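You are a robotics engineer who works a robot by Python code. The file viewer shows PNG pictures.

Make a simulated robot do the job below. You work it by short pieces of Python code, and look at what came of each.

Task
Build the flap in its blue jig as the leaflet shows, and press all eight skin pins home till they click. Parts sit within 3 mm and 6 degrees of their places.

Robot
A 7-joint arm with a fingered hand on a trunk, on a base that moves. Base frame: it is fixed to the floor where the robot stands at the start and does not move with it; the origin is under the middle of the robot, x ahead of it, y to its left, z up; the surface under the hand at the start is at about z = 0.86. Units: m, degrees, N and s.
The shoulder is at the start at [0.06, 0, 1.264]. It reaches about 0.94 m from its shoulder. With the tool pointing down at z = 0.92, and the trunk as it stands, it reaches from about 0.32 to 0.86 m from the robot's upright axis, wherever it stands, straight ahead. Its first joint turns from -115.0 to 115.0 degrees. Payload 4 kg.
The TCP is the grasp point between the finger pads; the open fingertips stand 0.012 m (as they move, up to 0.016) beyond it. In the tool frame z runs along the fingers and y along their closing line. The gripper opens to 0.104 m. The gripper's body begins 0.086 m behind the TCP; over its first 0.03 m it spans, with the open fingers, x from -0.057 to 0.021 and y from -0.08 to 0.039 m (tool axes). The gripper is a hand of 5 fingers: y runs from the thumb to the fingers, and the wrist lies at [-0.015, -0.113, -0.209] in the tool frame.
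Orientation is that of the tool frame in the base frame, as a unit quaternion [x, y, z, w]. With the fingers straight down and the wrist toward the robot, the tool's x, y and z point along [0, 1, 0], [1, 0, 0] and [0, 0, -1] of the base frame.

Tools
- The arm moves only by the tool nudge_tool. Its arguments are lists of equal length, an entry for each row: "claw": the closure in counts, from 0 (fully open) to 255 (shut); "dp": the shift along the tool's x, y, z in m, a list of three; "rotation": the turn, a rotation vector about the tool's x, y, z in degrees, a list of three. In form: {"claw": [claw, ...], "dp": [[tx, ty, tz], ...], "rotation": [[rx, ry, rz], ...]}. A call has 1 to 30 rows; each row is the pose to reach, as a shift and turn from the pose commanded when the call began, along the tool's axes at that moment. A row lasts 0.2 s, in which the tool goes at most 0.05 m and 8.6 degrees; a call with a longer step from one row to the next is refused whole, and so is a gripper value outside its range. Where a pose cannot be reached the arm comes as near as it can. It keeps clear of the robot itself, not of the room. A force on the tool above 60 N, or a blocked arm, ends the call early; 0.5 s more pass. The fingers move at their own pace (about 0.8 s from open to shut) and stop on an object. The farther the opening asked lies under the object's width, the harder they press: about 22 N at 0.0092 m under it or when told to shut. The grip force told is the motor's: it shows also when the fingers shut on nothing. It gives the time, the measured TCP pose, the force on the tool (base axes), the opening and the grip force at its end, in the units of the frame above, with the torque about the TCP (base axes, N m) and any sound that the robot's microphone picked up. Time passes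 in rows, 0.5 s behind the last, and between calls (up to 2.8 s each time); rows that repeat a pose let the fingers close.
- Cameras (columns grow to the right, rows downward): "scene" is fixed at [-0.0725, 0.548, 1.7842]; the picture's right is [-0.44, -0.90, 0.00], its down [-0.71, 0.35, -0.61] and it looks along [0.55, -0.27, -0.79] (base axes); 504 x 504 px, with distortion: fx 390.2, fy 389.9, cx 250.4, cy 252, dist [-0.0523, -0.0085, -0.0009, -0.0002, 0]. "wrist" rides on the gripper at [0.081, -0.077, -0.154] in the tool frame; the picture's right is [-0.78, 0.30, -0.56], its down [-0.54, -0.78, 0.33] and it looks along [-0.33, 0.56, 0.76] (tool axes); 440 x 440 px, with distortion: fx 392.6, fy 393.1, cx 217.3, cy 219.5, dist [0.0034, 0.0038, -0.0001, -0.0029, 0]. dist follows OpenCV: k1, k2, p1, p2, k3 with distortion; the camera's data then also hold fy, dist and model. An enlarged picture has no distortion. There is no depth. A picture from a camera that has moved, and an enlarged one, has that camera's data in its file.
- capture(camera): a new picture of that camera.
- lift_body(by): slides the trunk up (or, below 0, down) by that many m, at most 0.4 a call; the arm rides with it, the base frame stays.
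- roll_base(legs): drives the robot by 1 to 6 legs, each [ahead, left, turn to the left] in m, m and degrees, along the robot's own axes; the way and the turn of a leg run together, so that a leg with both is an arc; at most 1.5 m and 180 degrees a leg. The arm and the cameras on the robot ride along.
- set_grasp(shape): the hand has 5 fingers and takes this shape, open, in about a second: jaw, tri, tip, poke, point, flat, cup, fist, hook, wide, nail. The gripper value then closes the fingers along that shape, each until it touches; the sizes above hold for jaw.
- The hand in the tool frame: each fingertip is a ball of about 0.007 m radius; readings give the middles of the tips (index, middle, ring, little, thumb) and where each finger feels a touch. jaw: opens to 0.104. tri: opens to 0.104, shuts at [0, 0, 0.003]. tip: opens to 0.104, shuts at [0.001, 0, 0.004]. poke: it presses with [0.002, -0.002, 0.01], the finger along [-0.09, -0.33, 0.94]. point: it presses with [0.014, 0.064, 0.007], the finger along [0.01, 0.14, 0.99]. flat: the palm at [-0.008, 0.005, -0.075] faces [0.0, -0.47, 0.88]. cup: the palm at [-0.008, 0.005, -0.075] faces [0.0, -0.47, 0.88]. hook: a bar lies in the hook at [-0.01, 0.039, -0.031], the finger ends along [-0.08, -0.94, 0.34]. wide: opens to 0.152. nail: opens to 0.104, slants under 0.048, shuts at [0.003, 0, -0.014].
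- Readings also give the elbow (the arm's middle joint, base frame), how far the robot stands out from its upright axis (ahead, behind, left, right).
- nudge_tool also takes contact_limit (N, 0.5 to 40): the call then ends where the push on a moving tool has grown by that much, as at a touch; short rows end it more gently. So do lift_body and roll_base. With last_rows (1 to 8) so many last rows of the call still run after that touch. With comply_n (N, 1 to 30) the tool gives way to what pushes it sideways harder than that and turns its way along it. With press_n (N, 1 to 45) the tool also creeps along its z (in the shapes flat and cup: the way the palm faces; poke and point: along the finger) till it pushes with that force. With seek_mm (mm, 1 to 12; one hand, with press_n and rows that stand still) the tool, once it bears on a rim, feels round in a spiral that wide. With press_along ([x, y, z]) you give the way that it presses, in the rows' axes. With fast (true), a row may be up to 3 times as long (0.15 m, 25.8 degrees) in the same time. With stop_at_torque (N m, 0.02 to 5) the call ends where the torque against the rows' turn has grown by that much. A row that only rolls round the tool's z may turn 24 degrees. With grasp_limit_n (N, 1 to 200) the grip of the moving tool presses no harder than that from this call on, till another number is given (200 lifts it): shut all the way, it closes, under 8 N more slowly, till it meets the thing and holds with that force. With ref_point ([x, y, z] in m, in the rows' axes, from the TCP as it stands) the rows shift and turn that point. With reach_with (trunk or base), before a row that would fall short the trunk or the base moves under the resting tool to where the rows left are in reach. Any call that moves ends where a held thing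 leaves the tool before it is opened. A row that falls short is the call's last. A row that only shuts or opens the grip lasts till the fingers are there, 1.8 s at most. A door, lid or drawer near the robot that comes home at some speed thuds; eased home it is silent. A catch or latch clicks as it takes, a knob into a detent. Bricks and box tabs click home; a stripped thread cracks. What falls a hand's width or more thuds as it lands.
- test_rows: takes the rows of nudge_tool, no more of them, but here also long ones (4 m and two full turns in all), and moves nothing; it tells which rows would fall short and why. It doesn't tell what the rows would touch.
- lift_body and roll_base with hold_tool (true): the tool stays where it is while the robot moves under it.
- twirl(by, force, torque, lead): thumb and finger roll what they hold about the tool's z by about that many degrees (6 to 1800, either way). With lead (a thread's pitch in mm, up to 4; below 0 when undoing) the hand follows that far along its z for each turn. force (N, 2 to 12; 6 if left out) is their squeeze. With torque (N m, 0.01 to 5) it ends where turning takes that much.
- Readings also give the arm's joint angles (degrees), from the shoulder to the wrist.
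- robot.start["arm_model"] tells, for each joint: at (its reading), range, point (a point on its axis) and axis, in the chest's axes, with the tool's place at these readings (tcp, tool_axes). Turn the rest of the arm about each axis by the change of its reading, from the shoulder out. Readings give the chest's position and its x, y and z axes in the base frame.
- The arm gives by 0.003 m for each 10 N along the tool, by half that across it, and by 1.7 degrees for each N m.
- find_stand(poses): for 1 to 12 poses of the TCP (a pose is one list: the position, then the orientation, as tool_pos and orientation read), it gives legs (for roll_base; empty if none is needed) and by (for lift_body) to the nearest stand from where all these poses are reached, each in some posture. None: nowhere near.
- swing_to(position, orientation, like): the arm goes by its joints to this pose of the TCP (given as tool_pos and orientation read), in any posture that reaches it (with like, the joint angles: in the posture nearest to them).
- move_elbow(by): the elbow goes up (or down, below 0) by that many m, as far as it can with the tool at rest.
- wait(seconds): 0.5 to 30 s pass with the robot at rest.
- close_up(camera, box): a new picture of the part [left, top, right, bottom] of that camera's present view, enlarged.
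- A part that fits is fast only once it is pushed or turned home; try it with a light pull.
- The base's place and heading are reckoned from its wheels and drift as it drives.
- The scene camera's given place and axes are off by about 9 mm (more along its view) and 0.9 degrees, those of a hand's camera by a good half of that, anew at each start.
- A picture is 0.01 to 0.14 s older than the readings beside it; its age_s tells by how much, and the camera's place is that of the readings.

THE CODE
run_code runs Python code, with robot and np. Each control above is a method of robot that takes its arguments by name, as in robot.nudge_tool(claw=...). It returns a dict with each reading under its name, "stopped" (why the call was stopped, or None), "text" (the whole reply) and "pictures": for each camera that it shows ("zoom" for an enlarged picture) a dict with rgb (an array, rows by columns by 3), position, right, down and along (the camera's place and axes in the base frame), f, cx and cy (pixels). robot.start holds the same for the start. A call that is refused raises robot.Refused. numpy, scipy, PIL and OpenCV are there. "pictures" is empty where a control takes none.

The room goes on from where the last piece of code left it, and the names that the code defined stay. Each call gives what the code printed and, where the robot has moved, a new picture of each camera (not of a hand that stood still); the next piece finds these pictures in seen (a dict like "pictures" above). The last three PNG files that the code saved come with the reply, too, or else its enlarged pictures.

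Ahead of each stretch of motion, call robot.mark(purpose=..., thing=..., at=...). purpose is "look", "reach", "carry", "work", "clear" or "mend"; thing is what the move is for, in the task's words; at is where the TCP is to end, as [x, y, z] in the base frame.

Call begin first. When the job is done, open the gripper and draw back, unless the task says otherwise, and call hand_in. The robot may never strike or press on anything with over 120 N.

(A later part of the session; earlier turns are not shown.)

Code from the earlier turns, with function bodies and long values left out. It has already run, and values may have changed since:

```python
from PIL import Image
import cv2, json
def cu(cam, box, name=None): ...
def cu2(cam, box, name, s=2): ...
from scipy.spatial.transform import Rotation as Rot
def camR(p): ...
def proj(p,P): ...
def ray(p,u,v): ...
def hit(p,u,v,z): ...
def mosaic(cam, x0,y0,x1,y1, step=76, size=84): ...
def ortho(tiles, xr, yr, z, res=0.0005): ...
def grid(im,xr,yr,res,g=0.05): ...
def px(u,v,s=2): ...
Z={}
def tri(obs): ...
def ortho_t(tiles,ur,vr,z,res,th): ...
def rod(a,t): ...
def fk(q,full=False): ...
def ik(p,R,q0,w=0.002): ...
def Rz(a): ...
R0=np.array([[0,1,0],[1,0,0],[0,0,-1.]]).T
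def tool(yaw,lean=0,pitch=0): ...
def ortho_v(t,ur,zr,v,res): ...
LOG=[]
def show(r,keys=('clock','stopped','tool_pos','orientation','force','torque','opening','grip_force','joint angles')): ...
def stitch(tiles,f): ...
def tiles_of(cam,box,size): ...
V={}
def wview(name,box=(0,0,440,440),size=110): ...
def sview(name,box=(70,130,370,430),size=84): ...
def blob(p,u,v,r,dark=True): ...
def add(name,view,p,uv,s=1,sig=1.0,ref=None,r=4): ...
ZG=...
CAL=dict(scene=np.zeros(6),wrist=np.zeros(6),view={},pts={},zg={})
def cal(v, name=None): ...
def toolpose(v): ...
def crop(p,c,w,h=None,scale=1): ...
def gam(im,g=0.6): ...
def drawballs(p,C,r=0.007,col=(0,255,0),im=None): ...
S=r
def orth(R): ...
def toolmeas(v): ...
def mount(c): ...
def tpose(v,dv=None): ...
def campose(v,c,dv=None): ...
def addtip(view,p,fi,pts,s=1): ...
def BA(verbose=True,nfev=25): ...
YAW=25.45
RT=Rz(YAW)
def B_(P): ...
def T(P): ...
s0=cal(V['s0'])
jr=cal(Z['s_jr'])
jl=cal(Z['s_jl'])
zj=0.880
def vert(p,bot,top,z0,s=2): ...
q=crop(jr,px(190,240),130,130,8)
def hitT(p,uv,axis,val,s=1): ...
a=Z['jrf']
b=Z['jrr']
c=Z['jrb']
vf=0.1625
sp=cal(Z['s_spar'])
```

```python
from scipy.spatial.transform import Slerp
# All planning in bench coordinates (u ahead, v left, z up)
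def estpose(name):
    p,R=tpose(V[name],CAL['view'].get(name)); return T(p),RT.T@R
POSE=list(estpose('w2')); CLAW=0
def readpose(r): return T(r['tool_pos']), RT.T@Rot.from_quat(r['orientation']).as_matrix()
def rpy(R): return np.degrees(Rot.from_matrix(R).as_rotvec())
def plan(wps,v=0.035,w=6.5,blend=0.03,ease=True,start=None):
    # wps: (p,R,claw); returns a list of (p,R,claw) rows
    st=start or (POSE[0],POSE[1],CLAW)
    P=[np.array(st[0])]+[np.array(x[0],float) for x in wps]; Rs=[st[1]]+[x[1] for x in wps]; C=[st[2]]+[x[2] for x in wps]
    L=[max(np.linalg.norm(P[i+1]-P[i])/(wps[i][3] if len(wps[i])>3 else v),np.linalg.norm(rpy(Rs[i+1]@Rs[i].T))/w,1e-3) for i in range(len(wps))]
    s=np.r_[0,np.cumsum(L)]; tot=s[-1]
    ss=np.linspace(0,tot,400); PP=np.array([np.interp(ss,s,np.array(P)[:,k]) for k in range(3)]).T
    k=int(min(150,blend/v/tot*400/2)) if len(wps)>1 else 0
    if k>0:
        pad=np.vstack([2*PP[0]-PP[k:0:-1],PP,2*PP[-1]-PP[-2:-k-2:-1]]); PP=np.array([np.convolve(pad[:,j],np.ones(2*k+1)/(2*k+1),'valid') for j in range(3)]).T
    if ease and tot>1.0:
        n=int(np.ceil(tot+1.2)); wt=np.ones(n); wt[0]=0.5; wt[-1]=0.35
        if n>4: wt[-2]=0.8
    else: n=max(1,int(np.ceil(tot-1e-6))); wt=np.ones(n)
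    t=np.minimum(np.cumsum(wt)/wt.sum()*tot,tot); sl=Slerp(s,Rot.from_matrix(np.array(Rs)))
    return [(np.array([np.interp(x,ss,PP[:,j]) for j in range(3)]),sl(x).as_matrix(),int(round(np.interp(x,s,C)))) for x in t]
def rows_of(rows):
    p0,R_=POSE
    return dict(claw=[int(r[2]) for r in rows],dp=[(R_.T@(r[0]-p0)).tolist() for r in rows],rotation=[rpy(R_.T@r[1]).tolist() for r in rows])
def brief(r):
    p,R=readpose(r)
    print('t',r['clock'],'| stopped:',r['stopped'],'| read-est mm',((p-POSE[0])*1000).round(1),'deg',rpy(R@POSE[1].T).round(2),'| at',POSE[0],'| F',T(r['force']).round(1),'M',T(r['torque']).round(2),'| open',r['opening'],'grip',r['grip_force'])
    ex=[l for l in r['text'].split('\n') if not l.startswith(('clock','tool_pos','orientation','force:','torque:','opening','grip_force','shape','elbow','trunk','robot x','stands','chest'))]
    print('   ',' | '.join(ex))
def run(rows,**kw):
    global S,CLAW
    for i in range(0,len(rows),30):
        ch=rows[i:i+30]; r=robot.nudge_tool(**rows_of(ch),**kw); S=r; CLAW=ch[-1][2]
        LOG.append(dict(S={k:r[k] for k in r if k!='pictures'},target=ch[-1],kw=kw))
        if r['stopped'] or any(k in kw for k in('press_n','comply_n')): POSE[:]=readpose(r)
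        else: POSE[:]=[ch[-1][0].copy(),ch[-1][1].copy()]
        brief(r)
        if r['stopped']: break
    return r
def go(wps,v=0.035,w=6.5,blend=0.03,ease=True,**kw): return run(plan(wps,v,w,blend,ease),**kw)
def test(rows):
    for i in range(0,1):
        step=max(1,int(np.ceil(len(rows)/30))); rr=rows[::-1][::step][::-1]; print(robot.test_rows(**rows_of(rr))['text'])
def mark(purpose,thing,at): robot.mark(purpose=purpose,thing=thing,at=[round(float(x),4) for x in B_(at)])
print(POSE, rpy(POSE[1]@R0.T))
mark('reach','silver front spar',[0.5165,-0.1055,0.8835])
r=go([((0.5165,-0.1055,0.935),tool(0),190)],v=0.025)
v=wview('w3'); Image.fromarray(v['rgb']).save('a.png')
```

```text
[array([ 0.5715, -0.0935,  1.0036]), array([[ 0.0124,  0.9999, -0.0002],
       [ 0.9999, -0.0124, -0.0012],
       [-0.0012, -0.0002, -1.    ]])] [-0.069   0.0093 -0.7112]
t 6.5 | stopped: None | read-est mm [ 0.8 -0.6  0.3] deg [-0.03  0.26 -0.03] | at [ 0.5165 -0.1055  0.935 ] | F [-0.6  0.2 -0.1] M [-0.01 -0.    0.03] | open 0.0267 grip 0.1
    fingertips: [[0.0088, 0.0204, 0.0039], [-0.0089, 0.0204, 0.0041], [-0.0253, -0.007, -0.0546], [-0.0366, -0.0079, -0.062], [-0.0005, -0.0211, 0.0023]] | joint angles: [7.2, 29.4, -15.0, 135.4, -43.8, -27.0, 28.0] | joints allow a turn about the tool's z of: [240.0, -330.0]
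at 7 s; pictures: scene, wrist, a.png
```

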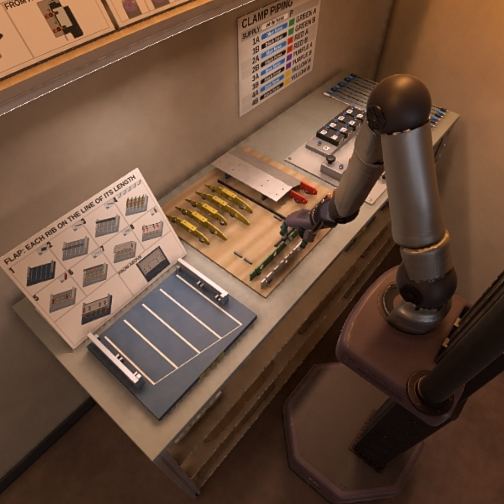

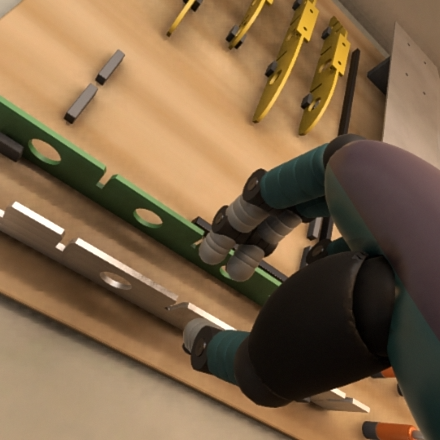

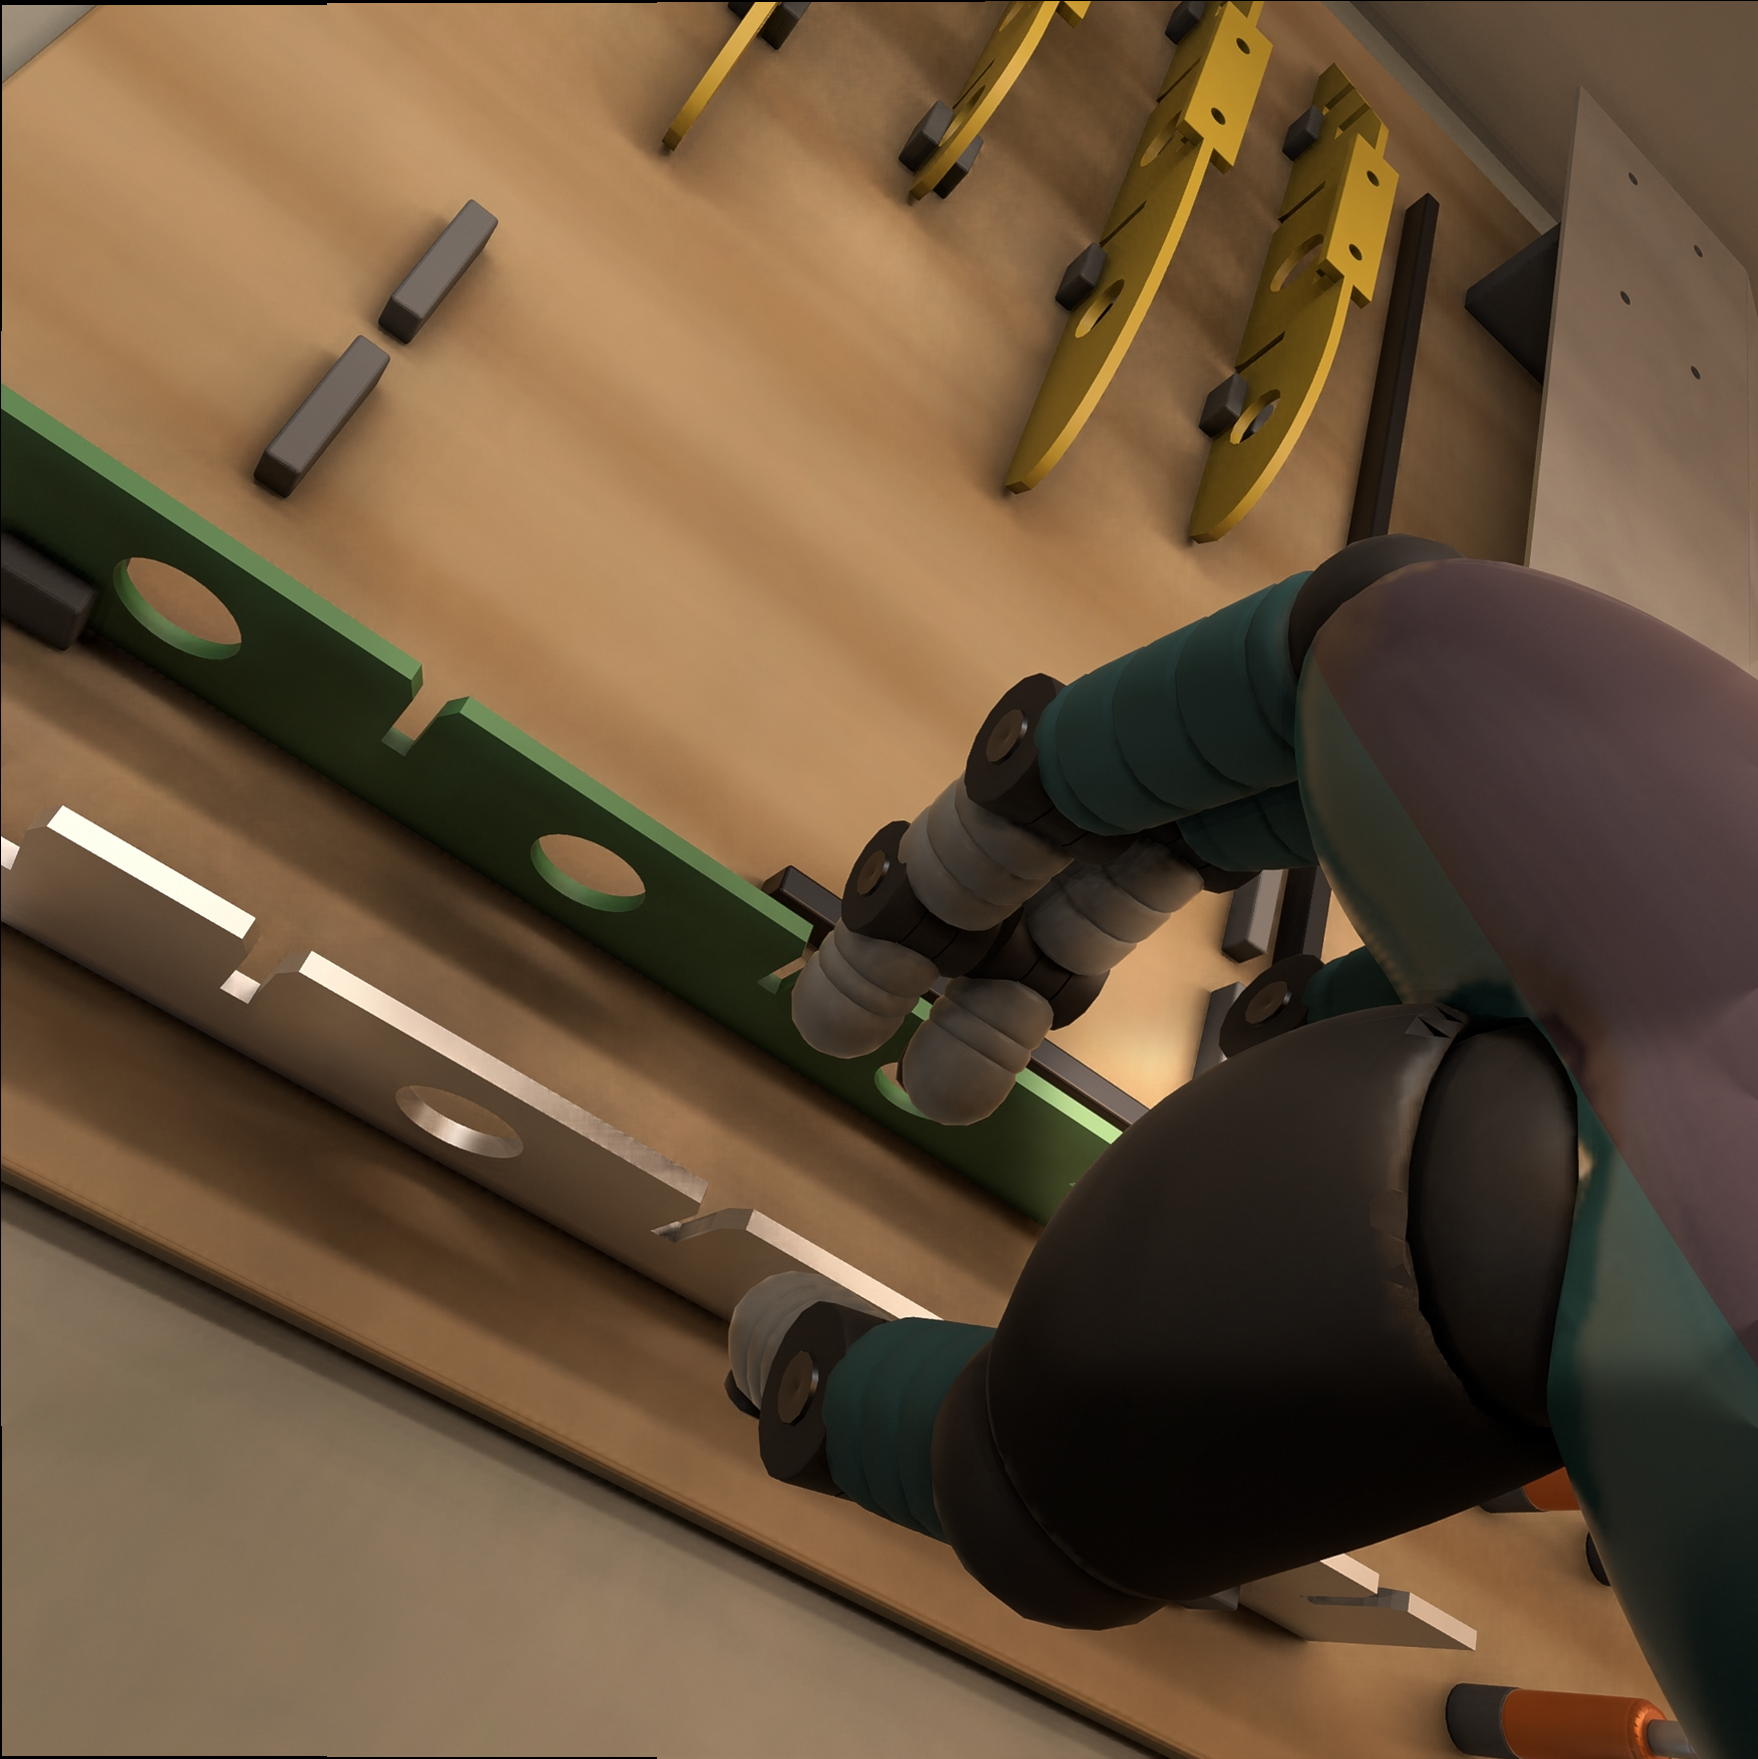

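```python
w=V['w3']
for k,q in {'rib4r':(1243,46),'rib4f':(1218,117),'rib5r':(1373,178),'rib5f':(1356,252)}.items(): add(k,'w3',w,q,1,0.5,'dark',8)
for k,q in {'sk1f':(1634,178),'sk1r':(1698,251),'sk2f':(1625,297),'sk2r':(1696,372)}.items(): add(k,'w3',w,q,1,0.7,'dark',6)
add('skc_ff','w3',w,(1582,87),1,1.5); add('g2a','w3',w,(412,681),1,1.5); add('g3a','w3',w,(806,942),1,1.5); add('s3a','w3',w,(701,1202),1,1.5); add('sR','w3',w,(1476,1650),1,1.5); add('sRb','w3',w,(1306,1639),1,3)
add('s2a','w3',w,(243,938),1,1.5); add('s2a','s0',Z['s_spar'],(473,594),2,1.2)
add('s2b','w3',w,(299,972),1,1.5); add('s2b','w2',V['w2'],(41,1507),1,1.5); add('s2b','s0',Z['s_spar'],(491,578),2,1.2)
add('s3b','w3',w,(747,1229),1,1.5); add('s3b','w2',V['w2'],(462,1681),1,1.5); add('s3b','w1',V['w1'],(298,1650),1,1.5)
add('g2b','w3',w,(459,713),1,1.5); add('g2b','w2',V['w2'],(206,1222),1,1.5); add('g2b','w1',V['w1'],(99,1297),1,1.5)
ZG['top']+=['s2a','s2b','s3b','g2b']
addtip('w3',w,0,[(792,1008),(805,1042),(845,1059),(880,1047)]); addtip('w3',w,1,[(903,1075),(918,1110),(957,1125),(995,1109)]); addtip('w3',w,4,[(728,1340),(735,1305),(762,1280)])
BA()
for k in ['rib1f','rib5f','sk1f','sk5f','p1','gR','sR','sRb','g2a','g2b','g3a','g4a','s2a','s2b','s3a','s3b','s4a']: print(k,T(CAL['pts'][k]))
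p,R=estpose('w3'); print(p,rpy(R@R0.T))
c=cal(w,'w3'); us=T(CAL['pts']['s3a'])[0]; zt=CAL['zg']['top']
print([hitT(c,q,0,us) for q in [(243,938),(243,962),(220,988),(248,1003),(280,975),(299,972),(47,826),(27,836),(10,869),(651,1231),(675,1242),(395,1100),(523,1152),(0,922),(700,1311)]])
print([hitT(c,q,2,zt) for q in [(256,918),(312,951),(63,806),(753,1209),(1477,1630),(422,664),(469,696)]])
```

```text
tips mm [-0.3  0.3  0.4  0.1 -0.5 -0.6 -0.7 -0.6 -0.2  0.5  1.   0.2  0.5  0.  -0.5 -0.7 -0.2  0.7  1.   0.7 -0.4  0.2  0.3  0.2  0.8  1.4  1.2]
s0 rms 0.42 []
w1 rms 0.32 []
w2 rms 0.36 []
w3 rms 0.39 []
w0 rms 0.31 []
scene [ 0.2908 -0.6857 -1.4791] [  6.5774  -5.2429 -39.2058]
wrist [-0.1629 -0.4611 -0.3479] [1.0192 1.1283 8.1795] sd [0.1433 0.1232 0.1704] [0.4507 0.5704 1.5819]
w0 [-0.07 -0.01  0.38] [4.  2.  0.4]
w1 [-0.01  0.07 -0.06] [ 0.6  0.4 -0.3]
w2 [0.03 0.02 0.02] [-0.3  0.5 -0.6]
w3 [ 0.05 -0.05 -0.08] [-0.5 -1.   0.3]
{'top': 0.9023, 'skin': 0.908, 'pin': 0.9127, 'board': 0.8661} [0.0017 0.0017 0.0018 0.002 ]
rib1f [0.8131 0.0244 0.9024]
rib5f [ 0.8132 -0.168   0.9023]
sk1f [ 0.9601 -0.2617  0.9079]
sk5f [ 0.7003 -0.2623  0.908 ]
p1 [ 0.563  -0.2994  0.9126]
gR [ 0.5582 -0.2565  0.9023]
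sR [ 0.5163 -0.2565  0.9023]
sRb [ 0.5168 -0.2571  0.8661]
g2a [ 0.5582 -0.0375  0.9023]
g2b [ 0.5581 -0.0445  0.9023]
g3a [ 0.5582 -0.1024  0.9023]
g4a [ 0.5586 -0.1675  0.9023]
s2a [ 0.5163 -0.0374  0.9023]
s2b [ 0.5161 -0.0446  0.9023]
s3a [ 0.5163 -0.1025  0.9023]
s3b [ 0.5163 -0.1098  0.9023]
s4a [ 0.5162 -0.1677  0.9023]
[ 0.5168 -0.1068  0.935 ] [-0.0035  0.1708 -0.1985]
[array([ 0.5163, -0.0374,  0.9022]), array([ 0.5163, -0.0391,  0.8957]), array([ 0.5163, -0.0391,  0.8842]), array([ 0.5163, -0.0429,  0.8844]), array([ 0.5163, -0.0434,  0.8979]), array([ 0.5163, -0.0447,  0.9017]), array([ 0.5163, -0.0136,  0.9018]), array([ 0.5163, -0.0121,  0.8963]), array([ 0.5163, -0.0117,  0.8843]), array([ 0.5163, -0.1044,  0.8842]), array([ 0.5163, -0.108 ,  0.885 ]), array([ 0.5163, -0.0656,  0.8798]), array([ 0.5163, -0.0826,  0.8864]), array([ 0.5163, -0.013 ,  0.8657]), array([ 0.5163, -0.1242,  0.8644])]
[array([ 0.5192, -0.0374,  0.9023]), array([ 0.5192, -0.0447,  0.9023]), array([ 0.5191, -0.0137,  0.9023]), array([ 0.5191, -0.1096,  0.9023]), array([ 0.5195, -0.2564,  0.9023]), array([ 0.5611, -0.0373,  0.9023]), array([ 0.561 , -0.0445,  0.9023])]
at 7 s; pictures: none, as the robot has not moved
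```

```python
POSE[:]=estpose('w3')
g=(0.5180,-0.1061,0.8832)
r=go([(g,tool(0),190)],v=0.02)
r=run([(np.array(g),tool(0),255)])
```

```text
t 8.0 | stopped: None | read-est mm [-2.9  0.6  2.5] deg [-0.06 -0.98  0.28] | at [ 0.518  -0.1061  0.8832] | F [-6.8  0.9  7.4] M [-0.11 -0.46 -0.02] | open 0.0252 grip 0.1
    fingertips: [[0.0088, 0.0204, 0.0039], [-0.0092, 0.0175, 0.0031], [-0.0253, -0.007, -0.0546], [-0.0366, -0.0079, -0.062], [-0.0005, -0.0211, 0.0023]] | touch: [-, [-0.0091, 0.0461, -0.0186], -, -, -] | joint angles: [4.8, 41.9, -17.2, 134.3, -33.9, -38.4, 20.1] | joints allow a turn about the tool's z of: [240.0, -330.0]
t 9.7 | stopped: None | read-est mm [-0.2  0.4  0. ] deg [ 0.03 -0.25  0.28] | at [ 0.518  -0.1061  0.8832] | F [0.6 0.7 0.6] M [-0.02 -0.    0.03] | open 0.0 grip 21.8
    mean force: [-1.03, -0.23, 1.78] | fingertips: [[0.0089, 0.005, 0.0035], [-0.0076, 0.0051, 0.0045], [-0.0245, -0.0074, -0.0584], [-0.0364, -0.0083, -0.0664], [0.001, -0.0072, 0.0029]] | touch: [[0.0108, 0.0006, 0.0025], [-0.0082, 0.0008, 0.0036], -, -, [0.0014, -0.002, 0.0028]] | joint angles: [4.9, 42.0, -16.8, 133.6, -34.4, -37.3, 20.7] | joints allow a turn about the tool's z of: [240.0, -330.0]
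at 10 s; pictures: scene, wrist
```

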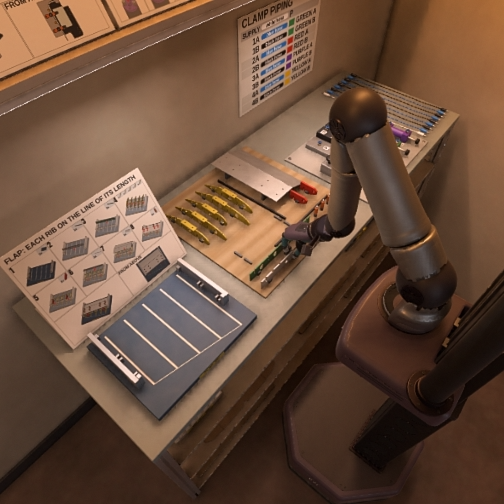

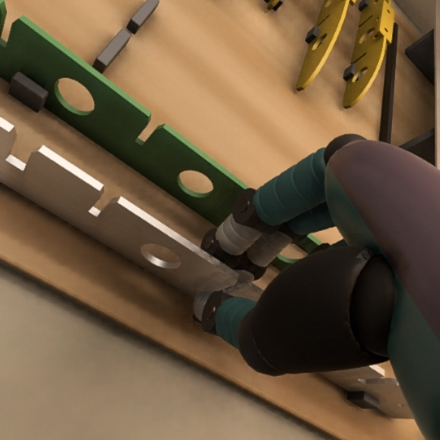

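```python
from scipy.ndimage import map_coordinates
def inpoly(P,poly):
    x=P[:,0][:,None]; y=P[:,1][:,None]; a=poly[None]; b=np.roll(poly,-1,0)[None]
    c=((a[...,1]>y)!=(b[...,1]>y))&(x<(b[...,0]-a[...,0])*(y-a[...,1])/(b[...,1]-a[...,1]+1e-30)+a[...,0])
    return c.sum(1)%2==1
def circ(cx,cy,r,n=20): t=np.arange(n)*2*np.pi/n; return np.c_[cx+r*np.cos(t),cy+r*np.sin(t)]
def prism(poly,ax,lo,hi,holes=(),flat=False):
    return dict(poly=np.array(poly,float)/1000,ax=ax,lo=lo/1000,hi=hi/1000,holes=[np.array(h,float)/1000 for h in holes],flat=flat)
def box(x0,x1,y0,y1,z0,z1,holes=()): return prism([(x0,y0),(x1,y0),(x1,y1),(x0,y1)],2,z0,z1,holes)
def lift3(q,ax,w):
    o=[k for k in range(3) if k!=ax]; P=np.zeros((len(q),3)); P[:,o]=q; P[:,ax]=w; return P
def edges_of(prs):
    E=[]
    for pr in prs:
        for j,q in enumerate([pr['poly']]+pr['holes']):
            A=lift3(q,pr['ax'],pr['lo']); B=lift3(q,pr['ax'],pr['hi'])
            E.append(np.stack([B,np.roll(B,-1,0)],1))
            if pr['flat']: continue
            E.append(np.stack([A,np.roll(A,-1,0)],1))
            if j==0:
                d=np.roll(q,-1,0)-q; d/=np.linalg.norm(d,axis=1)[:,None]; k=(d*np.roll(d,1,0)).sum(1)<0.85
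                E.append(np.stack([A[k],B[k]],1))
    return np.concatenate(E)
def occluded(prs,P,c,eps=0.00035):
    D=c-P; L=np.linalg.norm(D,axis=1); D=D/L[:,None]; occ=np.zeros(len(P),bool)
    for pr in prs:
        if pr['flat']: continue
        ax=pr['ax']; o=[k for k in range(3) if k!=ax]; q=pr['poly']
        lo=np.zeros(3); hi=np.zeros(3); lo[o]=q.min(0); hi[o]=q.max(0); lo[ax]=pr['lo']; hi[ax]=pr['hi']
        with np.errstate(all='ignore'):
            t1=(lo-P)/D; t2=(hi-P)/D
        ta=np.maximum(np.nanmax(np.minimum(t1,t2),1),eps); tb=np.minimum(np.nanmin(np.maximum(t1,t2),1),L)
        idx=np.where((tb>ta+1e-4)&~occ)[0]
        if len(idx)==0: continue
        for f_ in (0.03,0.25,0.5,0.75,0.97):
            X=(P[idx]+D[idx]*(ta[idx]+f_*(tb[idx]-ta[idx]))[:,None])[:,o]; m=inpoly(X,q)
            for h in pr['holes']: m&=~inpoly(X,h)
            occ[idx[m]]=True
    return occ
DIM=dict(sL=150.4,sT=1.5,sH=36.,sw=1.9,sc=3.6,hw=3.4,sr=9.,sz=17.,pitch=65.,
  jw=151.4,jt=11.7,jH=42.,ju0=-21.5,ju1=167.2,gap=70.,bw=2.1,bo=9.,bc=4.2,bH=18.,bv=139.5,pv=142.,pH=46.,pu=-10.5,ru=157.,rH=16.,l1=156.,l0=-39.,lstep=14.,lw=2.)
def m_spar(D,silver):
    sl=[(k*D['pitch'],D['sw'],D['sc']) for k in range(-2,3)]
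    if silver: sl+=[(s*1.5*D['pitch'],D['hw'],D['hw']+1.7) for s in(-1,1)]
    H=D['sH']; q=[(-D['sL'],0),(D['sL'],0),(D['sL'],H)]
    for c,w,t in sorted(sl,reverse=True): q+=[(c+t,H),(c+w,H-6),(c+w,H/2),(c-w,H/2),(c-w,H-6),(c-t,H)]
    q+=[(-D['sL'],H)]
    hs=[circ(k*D['pitch'],D['sz'],D['sr']) for k in([-.5,.5] if silver else [-1.5,-.5,.5,1.5])]
    return [prism(q,0,-D['sT'],D['sT'],hs)]
def m_jig(D):
    o=[]
    for s in(1,-1):
        srt=lambda a,b:(min(s*a,s*b),max(s*a,s*b))
        o.append(box(D['ju0'],D['ju1'],*srt(D['jw'],D['jw']+D['jt']),0,D['jH']))
        o.append(box(D['ju0'],D['pu'],*srt(D['pv'],D['jw']),0,D['pH']))
        o.append(box(D['ru'],D['ju1'],*srt(D['pv'],D['jw']),0,D['rH']))
        for c in(0,D['gap']):
            for e in(1,-1):
                o.append(prism([(c+e*D['bw'],0),(c+e*D['bo'],0),(c+e*D['bo'],D['bH']),(c+e*D['bc'],D['bH']),(c+e*D['bw'],D['bH']-5)],1,*srt(D['bv'],D['jw'])))
    for k in range(5):
        y=(2-k)*D['pitch']; x0=D['l0']-k*D['lstep']
        o.append(prism([(x0,y-D['lw']),(D['l1'],y-D['lw']),(D['l1'],y+D['lw']),(x0,y+D['lw'])],2,0,0.2,flat=True))
    return o
OBJ={'silver':dict(fn=lambda D:m_spar(D,True),p=np.array([0.5178,-0.1061,0.8662]),R=np.eye(3)),
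     'green':dict(fn=lambda D:m_spar(D,False),p=np.array([0.5597,-0.1061,0.8662]),R=np.eye(3)),
     'jig':dict(fn=m_jig,p=np.array([0.578,0.303,0.879]),R=np.eye(3))}
def camT(name,dv=None):
    v=V[name]; p,R=campose(v,CAL[v['cam']],CAL['view'].get(name) if dv is None else dv); return T(p),RT.T@R
def prj(v,cam,P):
    q=(P-cam[0])@cam[1]; return np.c_[v['f']*q[:,0]/q[:,2]+v['cx'],v['f']*q[:,1]/q[:,2]+v['cy']],q[:,2]
HANDPOLY=np.array([(1758,660),(1480,540),(1370,520),(1280,570),(1030,690),(950,780),(860,860),(800,960),(800,1030),(880,1090),(1000,1130),(1040,1150),(940,1170),(860,1150),(790,1160),(760,1240),(790,1330),(940,1400),(1000,1490),(1130,1520),(1500,1430),(1640,1758),(1758,1758)],float)
def handmask(v,uv):
    if 'mask' in v:
        m=np.zeros(len(uv),bool)
        for q in v['mask']: m|=inpoly(uv,np.array(q,float))
        return m
    if v['cam']!='wrist': return np.zeros(len(uv),bool)
    return inpoly((uv-[v['cx'],v['cy']])/v['f']*1570.4+[865,878],HANDPOLY)
def samples(name,objs,step=None,occl=None,mask=True):
    v=V[name]; cam=camT(name); out={}; h,w=v['rgb'].shape[:2]; step=step or (10 if v['cam']=='wrist' else 4)
    PR={k:OBJ[k]['fn'](DIM) for k in set(objs)|set(occl or [])}
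    for k in objs:
        o=OBJ[k]; E=edges_of(PR[k]); W=E@o['R'].T+o['p']
        a,za=prj(v,cam,W[:,0]); b,zb_=prj(v,cam,W[:,1]); ok=(za>0.03)&(zb_>0.03)
        n=np.where(ok,np.clip(np.round(np.linalg.norm(b-a,axis=1)/step),0,250),0).astype(int)
        ei=np.repeat(np.arange(len(E)),n); t=np.concatenate([(np.arange(m)+0.5)/m for m in n if m>0]+[np.zeros(0)])
        P=W[ei,0]*(1-t[:,None])+W[ei,1]*t[:,None]; uv,_=prj(v,cam,P)
        g=(uv[:,0]>12)&(uv[:,1]>12)&(uv[:,0]<w-12)&(uv[:,1]<h-12)
        if mask: g&=~handmask(v,uv)
        ei,t,P,uv=ei[g],t[g],P[g],uv[g]; occ=np.zeros(len(P),bool)
        for k2 in PR:
            o2=OBJ[k2]; occ|=occluded(PR[k2],(P-o2['p'])@o2['R'],(cam[0]-o2['p'])@o2['R'])
        g=~occ; d=(b-a)[ei[g]]; d/=np.linalg.norm(d,axis=1)[:,None]
        out[k]=dict(ei=ei[g],t=t[g],uv=uv[g],d=d,n=np.c_[-d[:,1],d[:,0]])
    return out
def prep(v):
    if 'g' not in v: v['g']=cv2.GaussianBlur((v['rgb'].astype(np.float32)/255)**0.6*255,(0,0),0.8)
    return v['g']
def search(v,s,rng,thr=2.0):
    g=prep(v); k=np.arange(-rng-1.5,rng+1.6,0.5); prof=0
    if len(s['uv'])==0: return np.zeros(0),np.zeros(0)
    for a in(-2,0,2):
        X=s['uv'][:,None,:]+k[None,:,None]*s['n'][:,None,:]+a*s['d'][:,None,:]
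        prof=prof+cv2.remap(g,X[...,0].astype(np.float32),X[...,1].astype(np.float32),cv2.INTER_LINEAR)/3
    G=np.linalg.norm(prof[:,4:]-prof[:,:-4],axis=2)/2; kk=k[2:-2]
    pk=(G[:,1:-1]>=G[:,2:])&(G[:,1:-1]>G[:,:-2]); sc=np.minimum(G[:,1:-1],12)**0.7*np.exp(-0.5*(kk[1:-1]/(0.7*rng))**2)*pk*(G[:,1:-1]>thr)
    j=sc.argmax(1)+1; i=np.arange(len(j)); y0,y1,y2=G[i,j-1],G[i,j],G[i,j+1]
    off=kk[j]+0.5*np.clip(0.5*(y0-y2)/(y0-2*y1+y2-1e-9),-1,1); wt=np.where(sc.max(1)>0,np.minimum(y1/8,1),0)
    return off,wt
def fit(views,free={},vfree=(),dims=(),rngs=(10,6,3,2),occl=None,quiet=False):
    # views: {view:[objects]}; free: {obj:(sig_mm[3],sig_deg[3])}
    fo=list(free); fv=list(vfree); base={k:(OBJ[k]['p'].copy(),OBJ[k]['R'].copy()) for k in fo}; D0=dict(DIM)
    x=np.r_[np.zeros(6*len(fo)),np.concatenate([CAL['view'].get(w,np.zeros(6)) for w in fv]+[np.zeros(0)]),np.zeros(len(dims))]; o1=6*len(fo); o2=o1+6*len(fv)
    sig=np.concatenate([np.r_[np.radians(np.ones(3)*free[k][1]),np.ones(3)*np.array(free[k][0])/1000] for k in fo]+[np.r_[np.radians([0.15]*3),[0.0009]*3] for w in fv]+[np.full(len(dims),0.002)])
    def apply(x):
        for i,k in enumerate(fo): OBJ[k]['p']=base[k][0]+x[6*i+3:6*i+6]; OBJ[k]['R']=Rot.from_rotvec(x[6*i:6*i+3]).as_matrix()@base[k][1]
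        for i,w in enumerate(fv): CAL['view'][w]=x[o1+6*i:o1+6*i+6].copy()
        for i,d in enumerate(dims): DIM[d]=D0[d]+x[o2+i]*1000
    allo={k for l in views.values() for k in l}
    for rng in rngs:
        apply(x); M=[]
        for w,objs in views.items():
            v=V[w]; rr=rng if v['cam']=='wrist' else max(1.5,rng*0.45)
            for k,s in samples(w,objs,occl=occl).items():
                off,wt=search(v,s,rr); g=wt>0
                if g.sum(): M.append((w,k,s['ei'][g],s['t'][g][:,None],s['n'][g],s['uv'][g]+off[g,None]*s['n'][g],wt[g]*(1 if v['cam']=='wrist' else 1.3),len(g)))
        E0={k:edges_of(OBJ[k]['fn'](DIM)) for k in allo}; sc=max(0.7,rng/4)
        def res(x):
            apply(x); E={k:edges_of(OBJ[k]['fn'](DIM)) for k in allo} if dims else E0; cams={w:camT(w) for w in views}; r=[]
            for w,k,ei,t,n,tg,wt,_ in M:
                P=(E[k][ei,0]*(1-t)+E[k][ei,1]*t)@OBJ[k]['R'].T+OBJ[k]['p']; r.append(((prj(V[w],cams[w],P)[0]-tg)*n).sum(1))
            return r
        W_=np.concatenate([m[6] for m in M])
        for it in range(4):
            r0=np.concatenate(res(x)); J=np.array([(np.concatenate(res(x+1e-5*e))-r0)/1e-5 for e in np.eye(len(x))]).T if it in(0,2) else J
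            ww=W_**2/(1+(r0/sc)**2)/9.; H=J.T@(J*ww[:,None])+np.diag(1/sig**2); x=x-np.linalg.solve(H,J.T@(ww*r0)+x/sig**2)
    r=res(x); sd=np.sqrt(np.diag(np.linalg.inv(H)))
    if not quiet:
        print('  '.join('%s/%s %d/%d %.2f'%(m[0],m[1],(abs(e)<1.5).sum(),m[7],np.median(abs(e))) for m,e in zip(M,r)))
        for i,k in enumerate(fo): print(k,'p',(OBJ[k]['p']*1000).round(2),'rot',rpy(OBJ[k]['R']).round(2),'sd',(sd[6*i+3:6*i+6]*1000).round(2),np.degrees(sd[6*i:6*i+3]).round(2))
        for i,w in enumerate(fv): print(w,'corr',(x[o1+6*i+3:o1+6*i+6]*1000).round(1),np.degrees(x[o1+6*i:o1+6*i+3]).round(2),'sd',(sd[o1+6*i+3:o1+6*i+6]*1000).round(2))
        if dims: print({d:(round(float(DIM[d]),2),round(float(sd[o2+i]*1000),2)) for i,d in enumerate(dims)})
def overlay(name,objs,fn,c=None,w=None,h=None,scale=None,g=0.7,occl=None,balls=None):
    v=V[name]; H,W=v['rgb'].shape[:2]
    if c is None: c=(W/2,H/2); w=w or W; h=h or H
    elif len(c)==3: c=prj(v,camT(name),np.array([c]))[0][0]
    h=h or w; scale=scale or min(1000/w,1000/h); q=crop(v,c,w,h,scale); im=gam(q['rgb'],g)
    off=np.array([q['cx']-v['cx']*scale,q['cy']-v['cy']*scale]); cols=[(0,255,255),(255,0,255),(0,255,0),(255,60,60),(80,120,255)]
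    for i,(k,s) in enumerate(samples(name,objs,step=max(1.5,5/scale),occl=occl,mask=False).items()):
        for p in s['uv']*scale+off: cv2.circle(im,tuple(np.round(p*16).astype(int).tolist()),10,cols[i%5],-1,cv2.LINE_AA,4)
    if fn: Image.fromarray(im).save(fn)
    Z['last']=dict(q,cam=v['cam'],off=off,scale=scale,name=name); return im
wview('w4'); sview('s4',(236,210,340,300))
V['w3']['mask']=[[(1758,660),(1480,540),(1370,520),(1030,660),(830,830),(780,1000),(900,1130),(1100,1140),(980,1310),(760,1260),(710,1380),(1080,1640),(1500,1490),(1700,1758),(1758,1758)]]
fit({'w3':['silver','green'],'s0':['silver','green']},free={'silver':(1,0.3),'green':(1,0.3)},dims=['sL','sT','sH','sw','sc','hw','sr','sz'])
overlay('w3',['silver','green'],'a.png',(500,900),1100,1000)
fit({'s0':['jig']},free={'jig':(2,0.3)},dims=['jw','jt','jH','ju0','ju1','gap','bw','bo','bc','bH','bv','pv','pH','pu','ru','rH','l1','lw'],rngs=(10,8,6,3,2))
overlay('s0',['jig'],'b.png',(0.62,0.3,0.88),1000,850,1.2)
overlay('w4',['silver','green'],'c.png')
```

```text
w3/silver 432/450 0.14  w3/green 413/435 0.15  s0/silver 519/544 0.36  s0/green 549/570 0.22
silver p [ 517.77 -106.01  866.96] rot [-0.13  0.01 -0.02] sd [0.11 0.12 0.32] [0.11 0.14 0.04]
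green p [ 559.92 -106.03  866.59] rot [-0.17  0.1  -0.06] sd [0.14 0.09 0.29] [0.12 0.2  0.06]
{'sL': (150.07, 0.25), 'sT': (1.52, 0.02), 'sH': (35.25, 0.24), 'sw': (1.92, 0.07), 'sc': (3.61, 0.09), 'hw': (3.35, 0.16), 'sr': (9.15, 0.08), 'sz': (17.69, 0.17)}
s0/jig 2126/2187 0.19
jig p [577.58 302.99 880.27] rot [0.05 0.21 0.  ] sd [0.29 0.1  0.4 ] [0.08 0.12 0.03]
{'jw': (151.03, 0.09), 'jt': (11.57, 0.1), 'jH': (41.62, 0.25), 'ju0': (-21.65, 0.29), 'ju1': (167.42, 0.41), 'gap': (69.86, 0.26), 'bw': (1.71, 0.39), 'bo': (8.71, 0.18), 'bc': (3.84, 0.18), 'bH': (19.65, 0.49), 'bv': (139.19, 0.17), 'pv': (141.4, 0.16), 'pH': (45.72, 0.55), 'pu': (-11.16, 0.4), 'ru': (156.69, 0.48), 'rH': (17.29, 0.57), 'l1': (154.99, 0.49), 'lw': (2.27, 0.03)}
at 10 s; pictures: a.png, b.png, c.png
```

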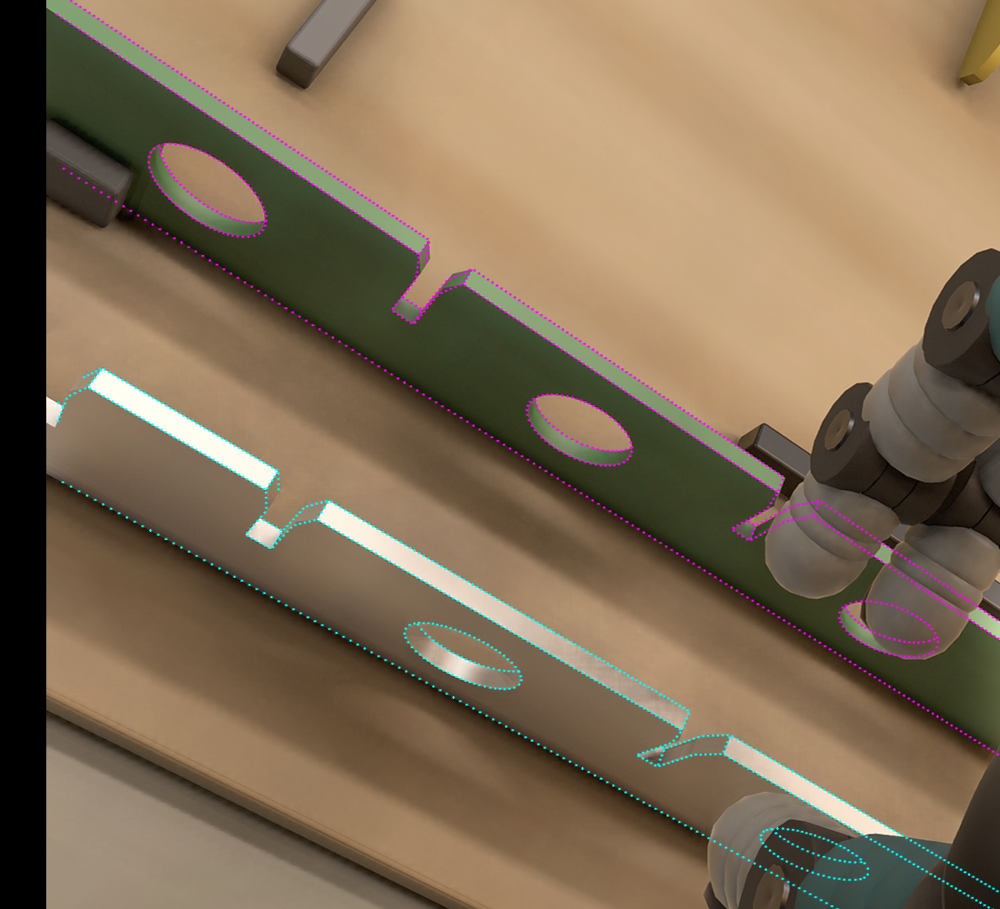

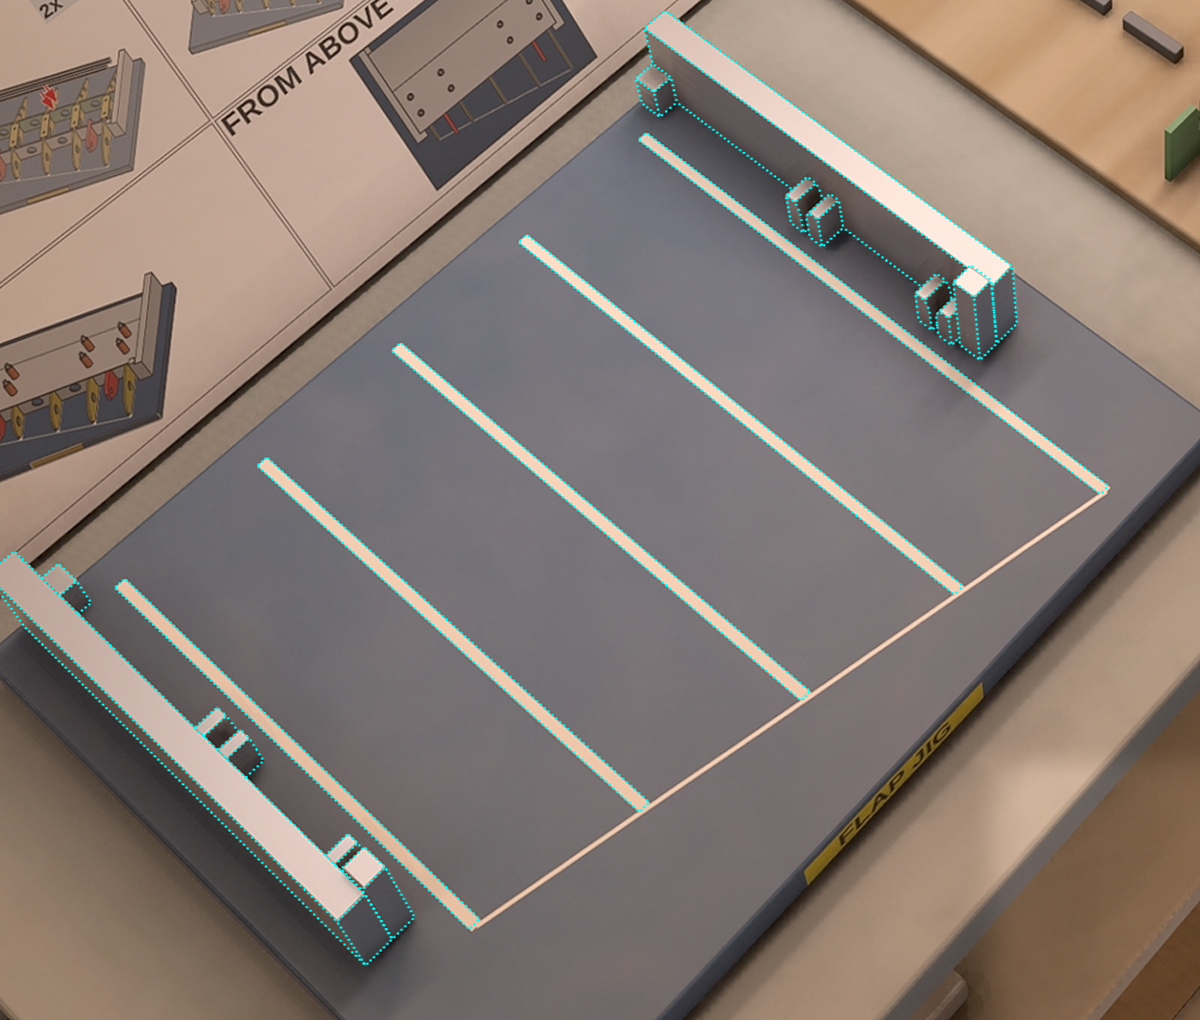

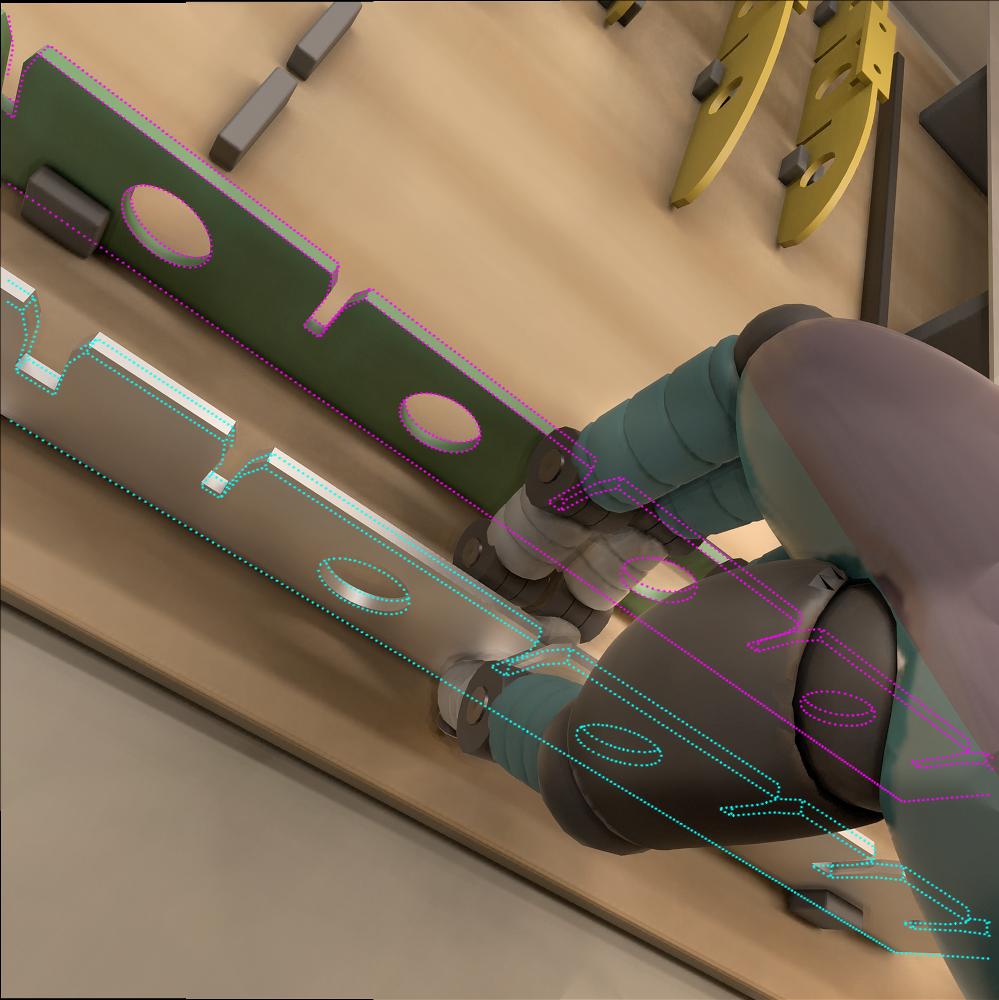

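```python
fit({'w4':['silver','green'],'s4':['silver']},free={'silver':(1,2)},vfree=['w4'],rngs=(14,10,6,3,2))
def inhand(k,name):
    p,R=estpose(name); return R.T@(OBJ[k]['p']-p),R.T@OBJ[k]['R']
def setheld(k,H,pose=None):
    p,R=pose or POSE; OBJ[k]['p']=p+R@H[0]; OBJ[k]['R']=R@H[1]
def toolfor(H,p,R=np.eye(3)):
    Rt=R@H[1].T; return np.array(p)-Rt@H[0],Rt
H=inhand('silver','w4'); print(H[0],rpy(tool(0)@H[1]),estpose('w4')[0],rpy(estpose('w4')[1]@R0.T))
JP=OBJ['jig']['p'].copy()
pt,Rt=toolfor(H,JP+[0,0,0.055])
mark('carry','silver front spar',toolfor(H,JP)[0])
p0=POSE[0]
rows=plan([(p0+[0,0,0.025],POSE[1],255,0.015),(p0+[0.004,0.01,0.075],POSE[1],255,0.028),(pt+[0,-0.04,0.015],Rt,255),(pt,Rt,255,0.025)],v=0.04,blend=0.03)
test(rows); r=run(rows)
wview('w5'); sview('s5',(76,240,270,420)); setheld('silver',H)
overlay('w5',['silver','jig'],'a.png'); overlay('s5',['silver'],'b.png',(0.59,0.3,0.91),1000,850,1.2)
```

```text
w4/silver 470/539 0.11  w4/green 416/493 0.17  s4/silver 358/555 0.27
silver p [ 517.32 -105.59  867.93] rot [0.05 1.63 0.03] sd [0.14 0.09 0.2 ] [0.11 0.11 0.07]
w4 corr [-0.2 -0.2  0.3] [-0.02 -0.01 -0.01] sd [0.14 0.06 0.18]
[ 0.     -0.0003  0.0151] [ 0.089   1.8706 -0.185 ] [ 0.5175 -0.1056  0.8831] [-0.0362 -0.2394  0.2133]
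every row is in reach
fingertips at the last pose, as now bent (base frame): [[0.389, 0.533, 0.948], [0.397, 0.516, 0.947], [0.391, 0.495, 1.011], [0.395, 0.485, 1.017], [0.383, 0.518, 0.947]]
t 14.5 | stopped: None | read-est mm [-1.4 -0.4  0.4] deg [0.27 0.09 0.1 ] | at [0.5774 0.303  0.9504] | F [-0.4 -0.  -0.8] M [-0.02 -0.    0.01] | open 0.0 grip 21.8
    fingertips: [[0.0089, 0.005, 0.0035], [-0.0087, 0.004, 0.0039], [-0.0252, -0.0039, -0.0655], [-0.0368, -0.0043, -0.0714], [0.0006, -0.0069, 0.0023]] | touch: [[0.0091, 0.0015, 0.0033], [-0.0084, 0.0001, 0.0044], -, -, [0.0004, -0.0014, 0.003]] | joint angles: [-83.4, 52.6, -48.9, 104.3, 29.4, 11.2, 28.3] | joints allow a turn about the tool's z of: [160.0, -240.0]
at 15 s; pictures: scene, wrist, a.png, b.png
```

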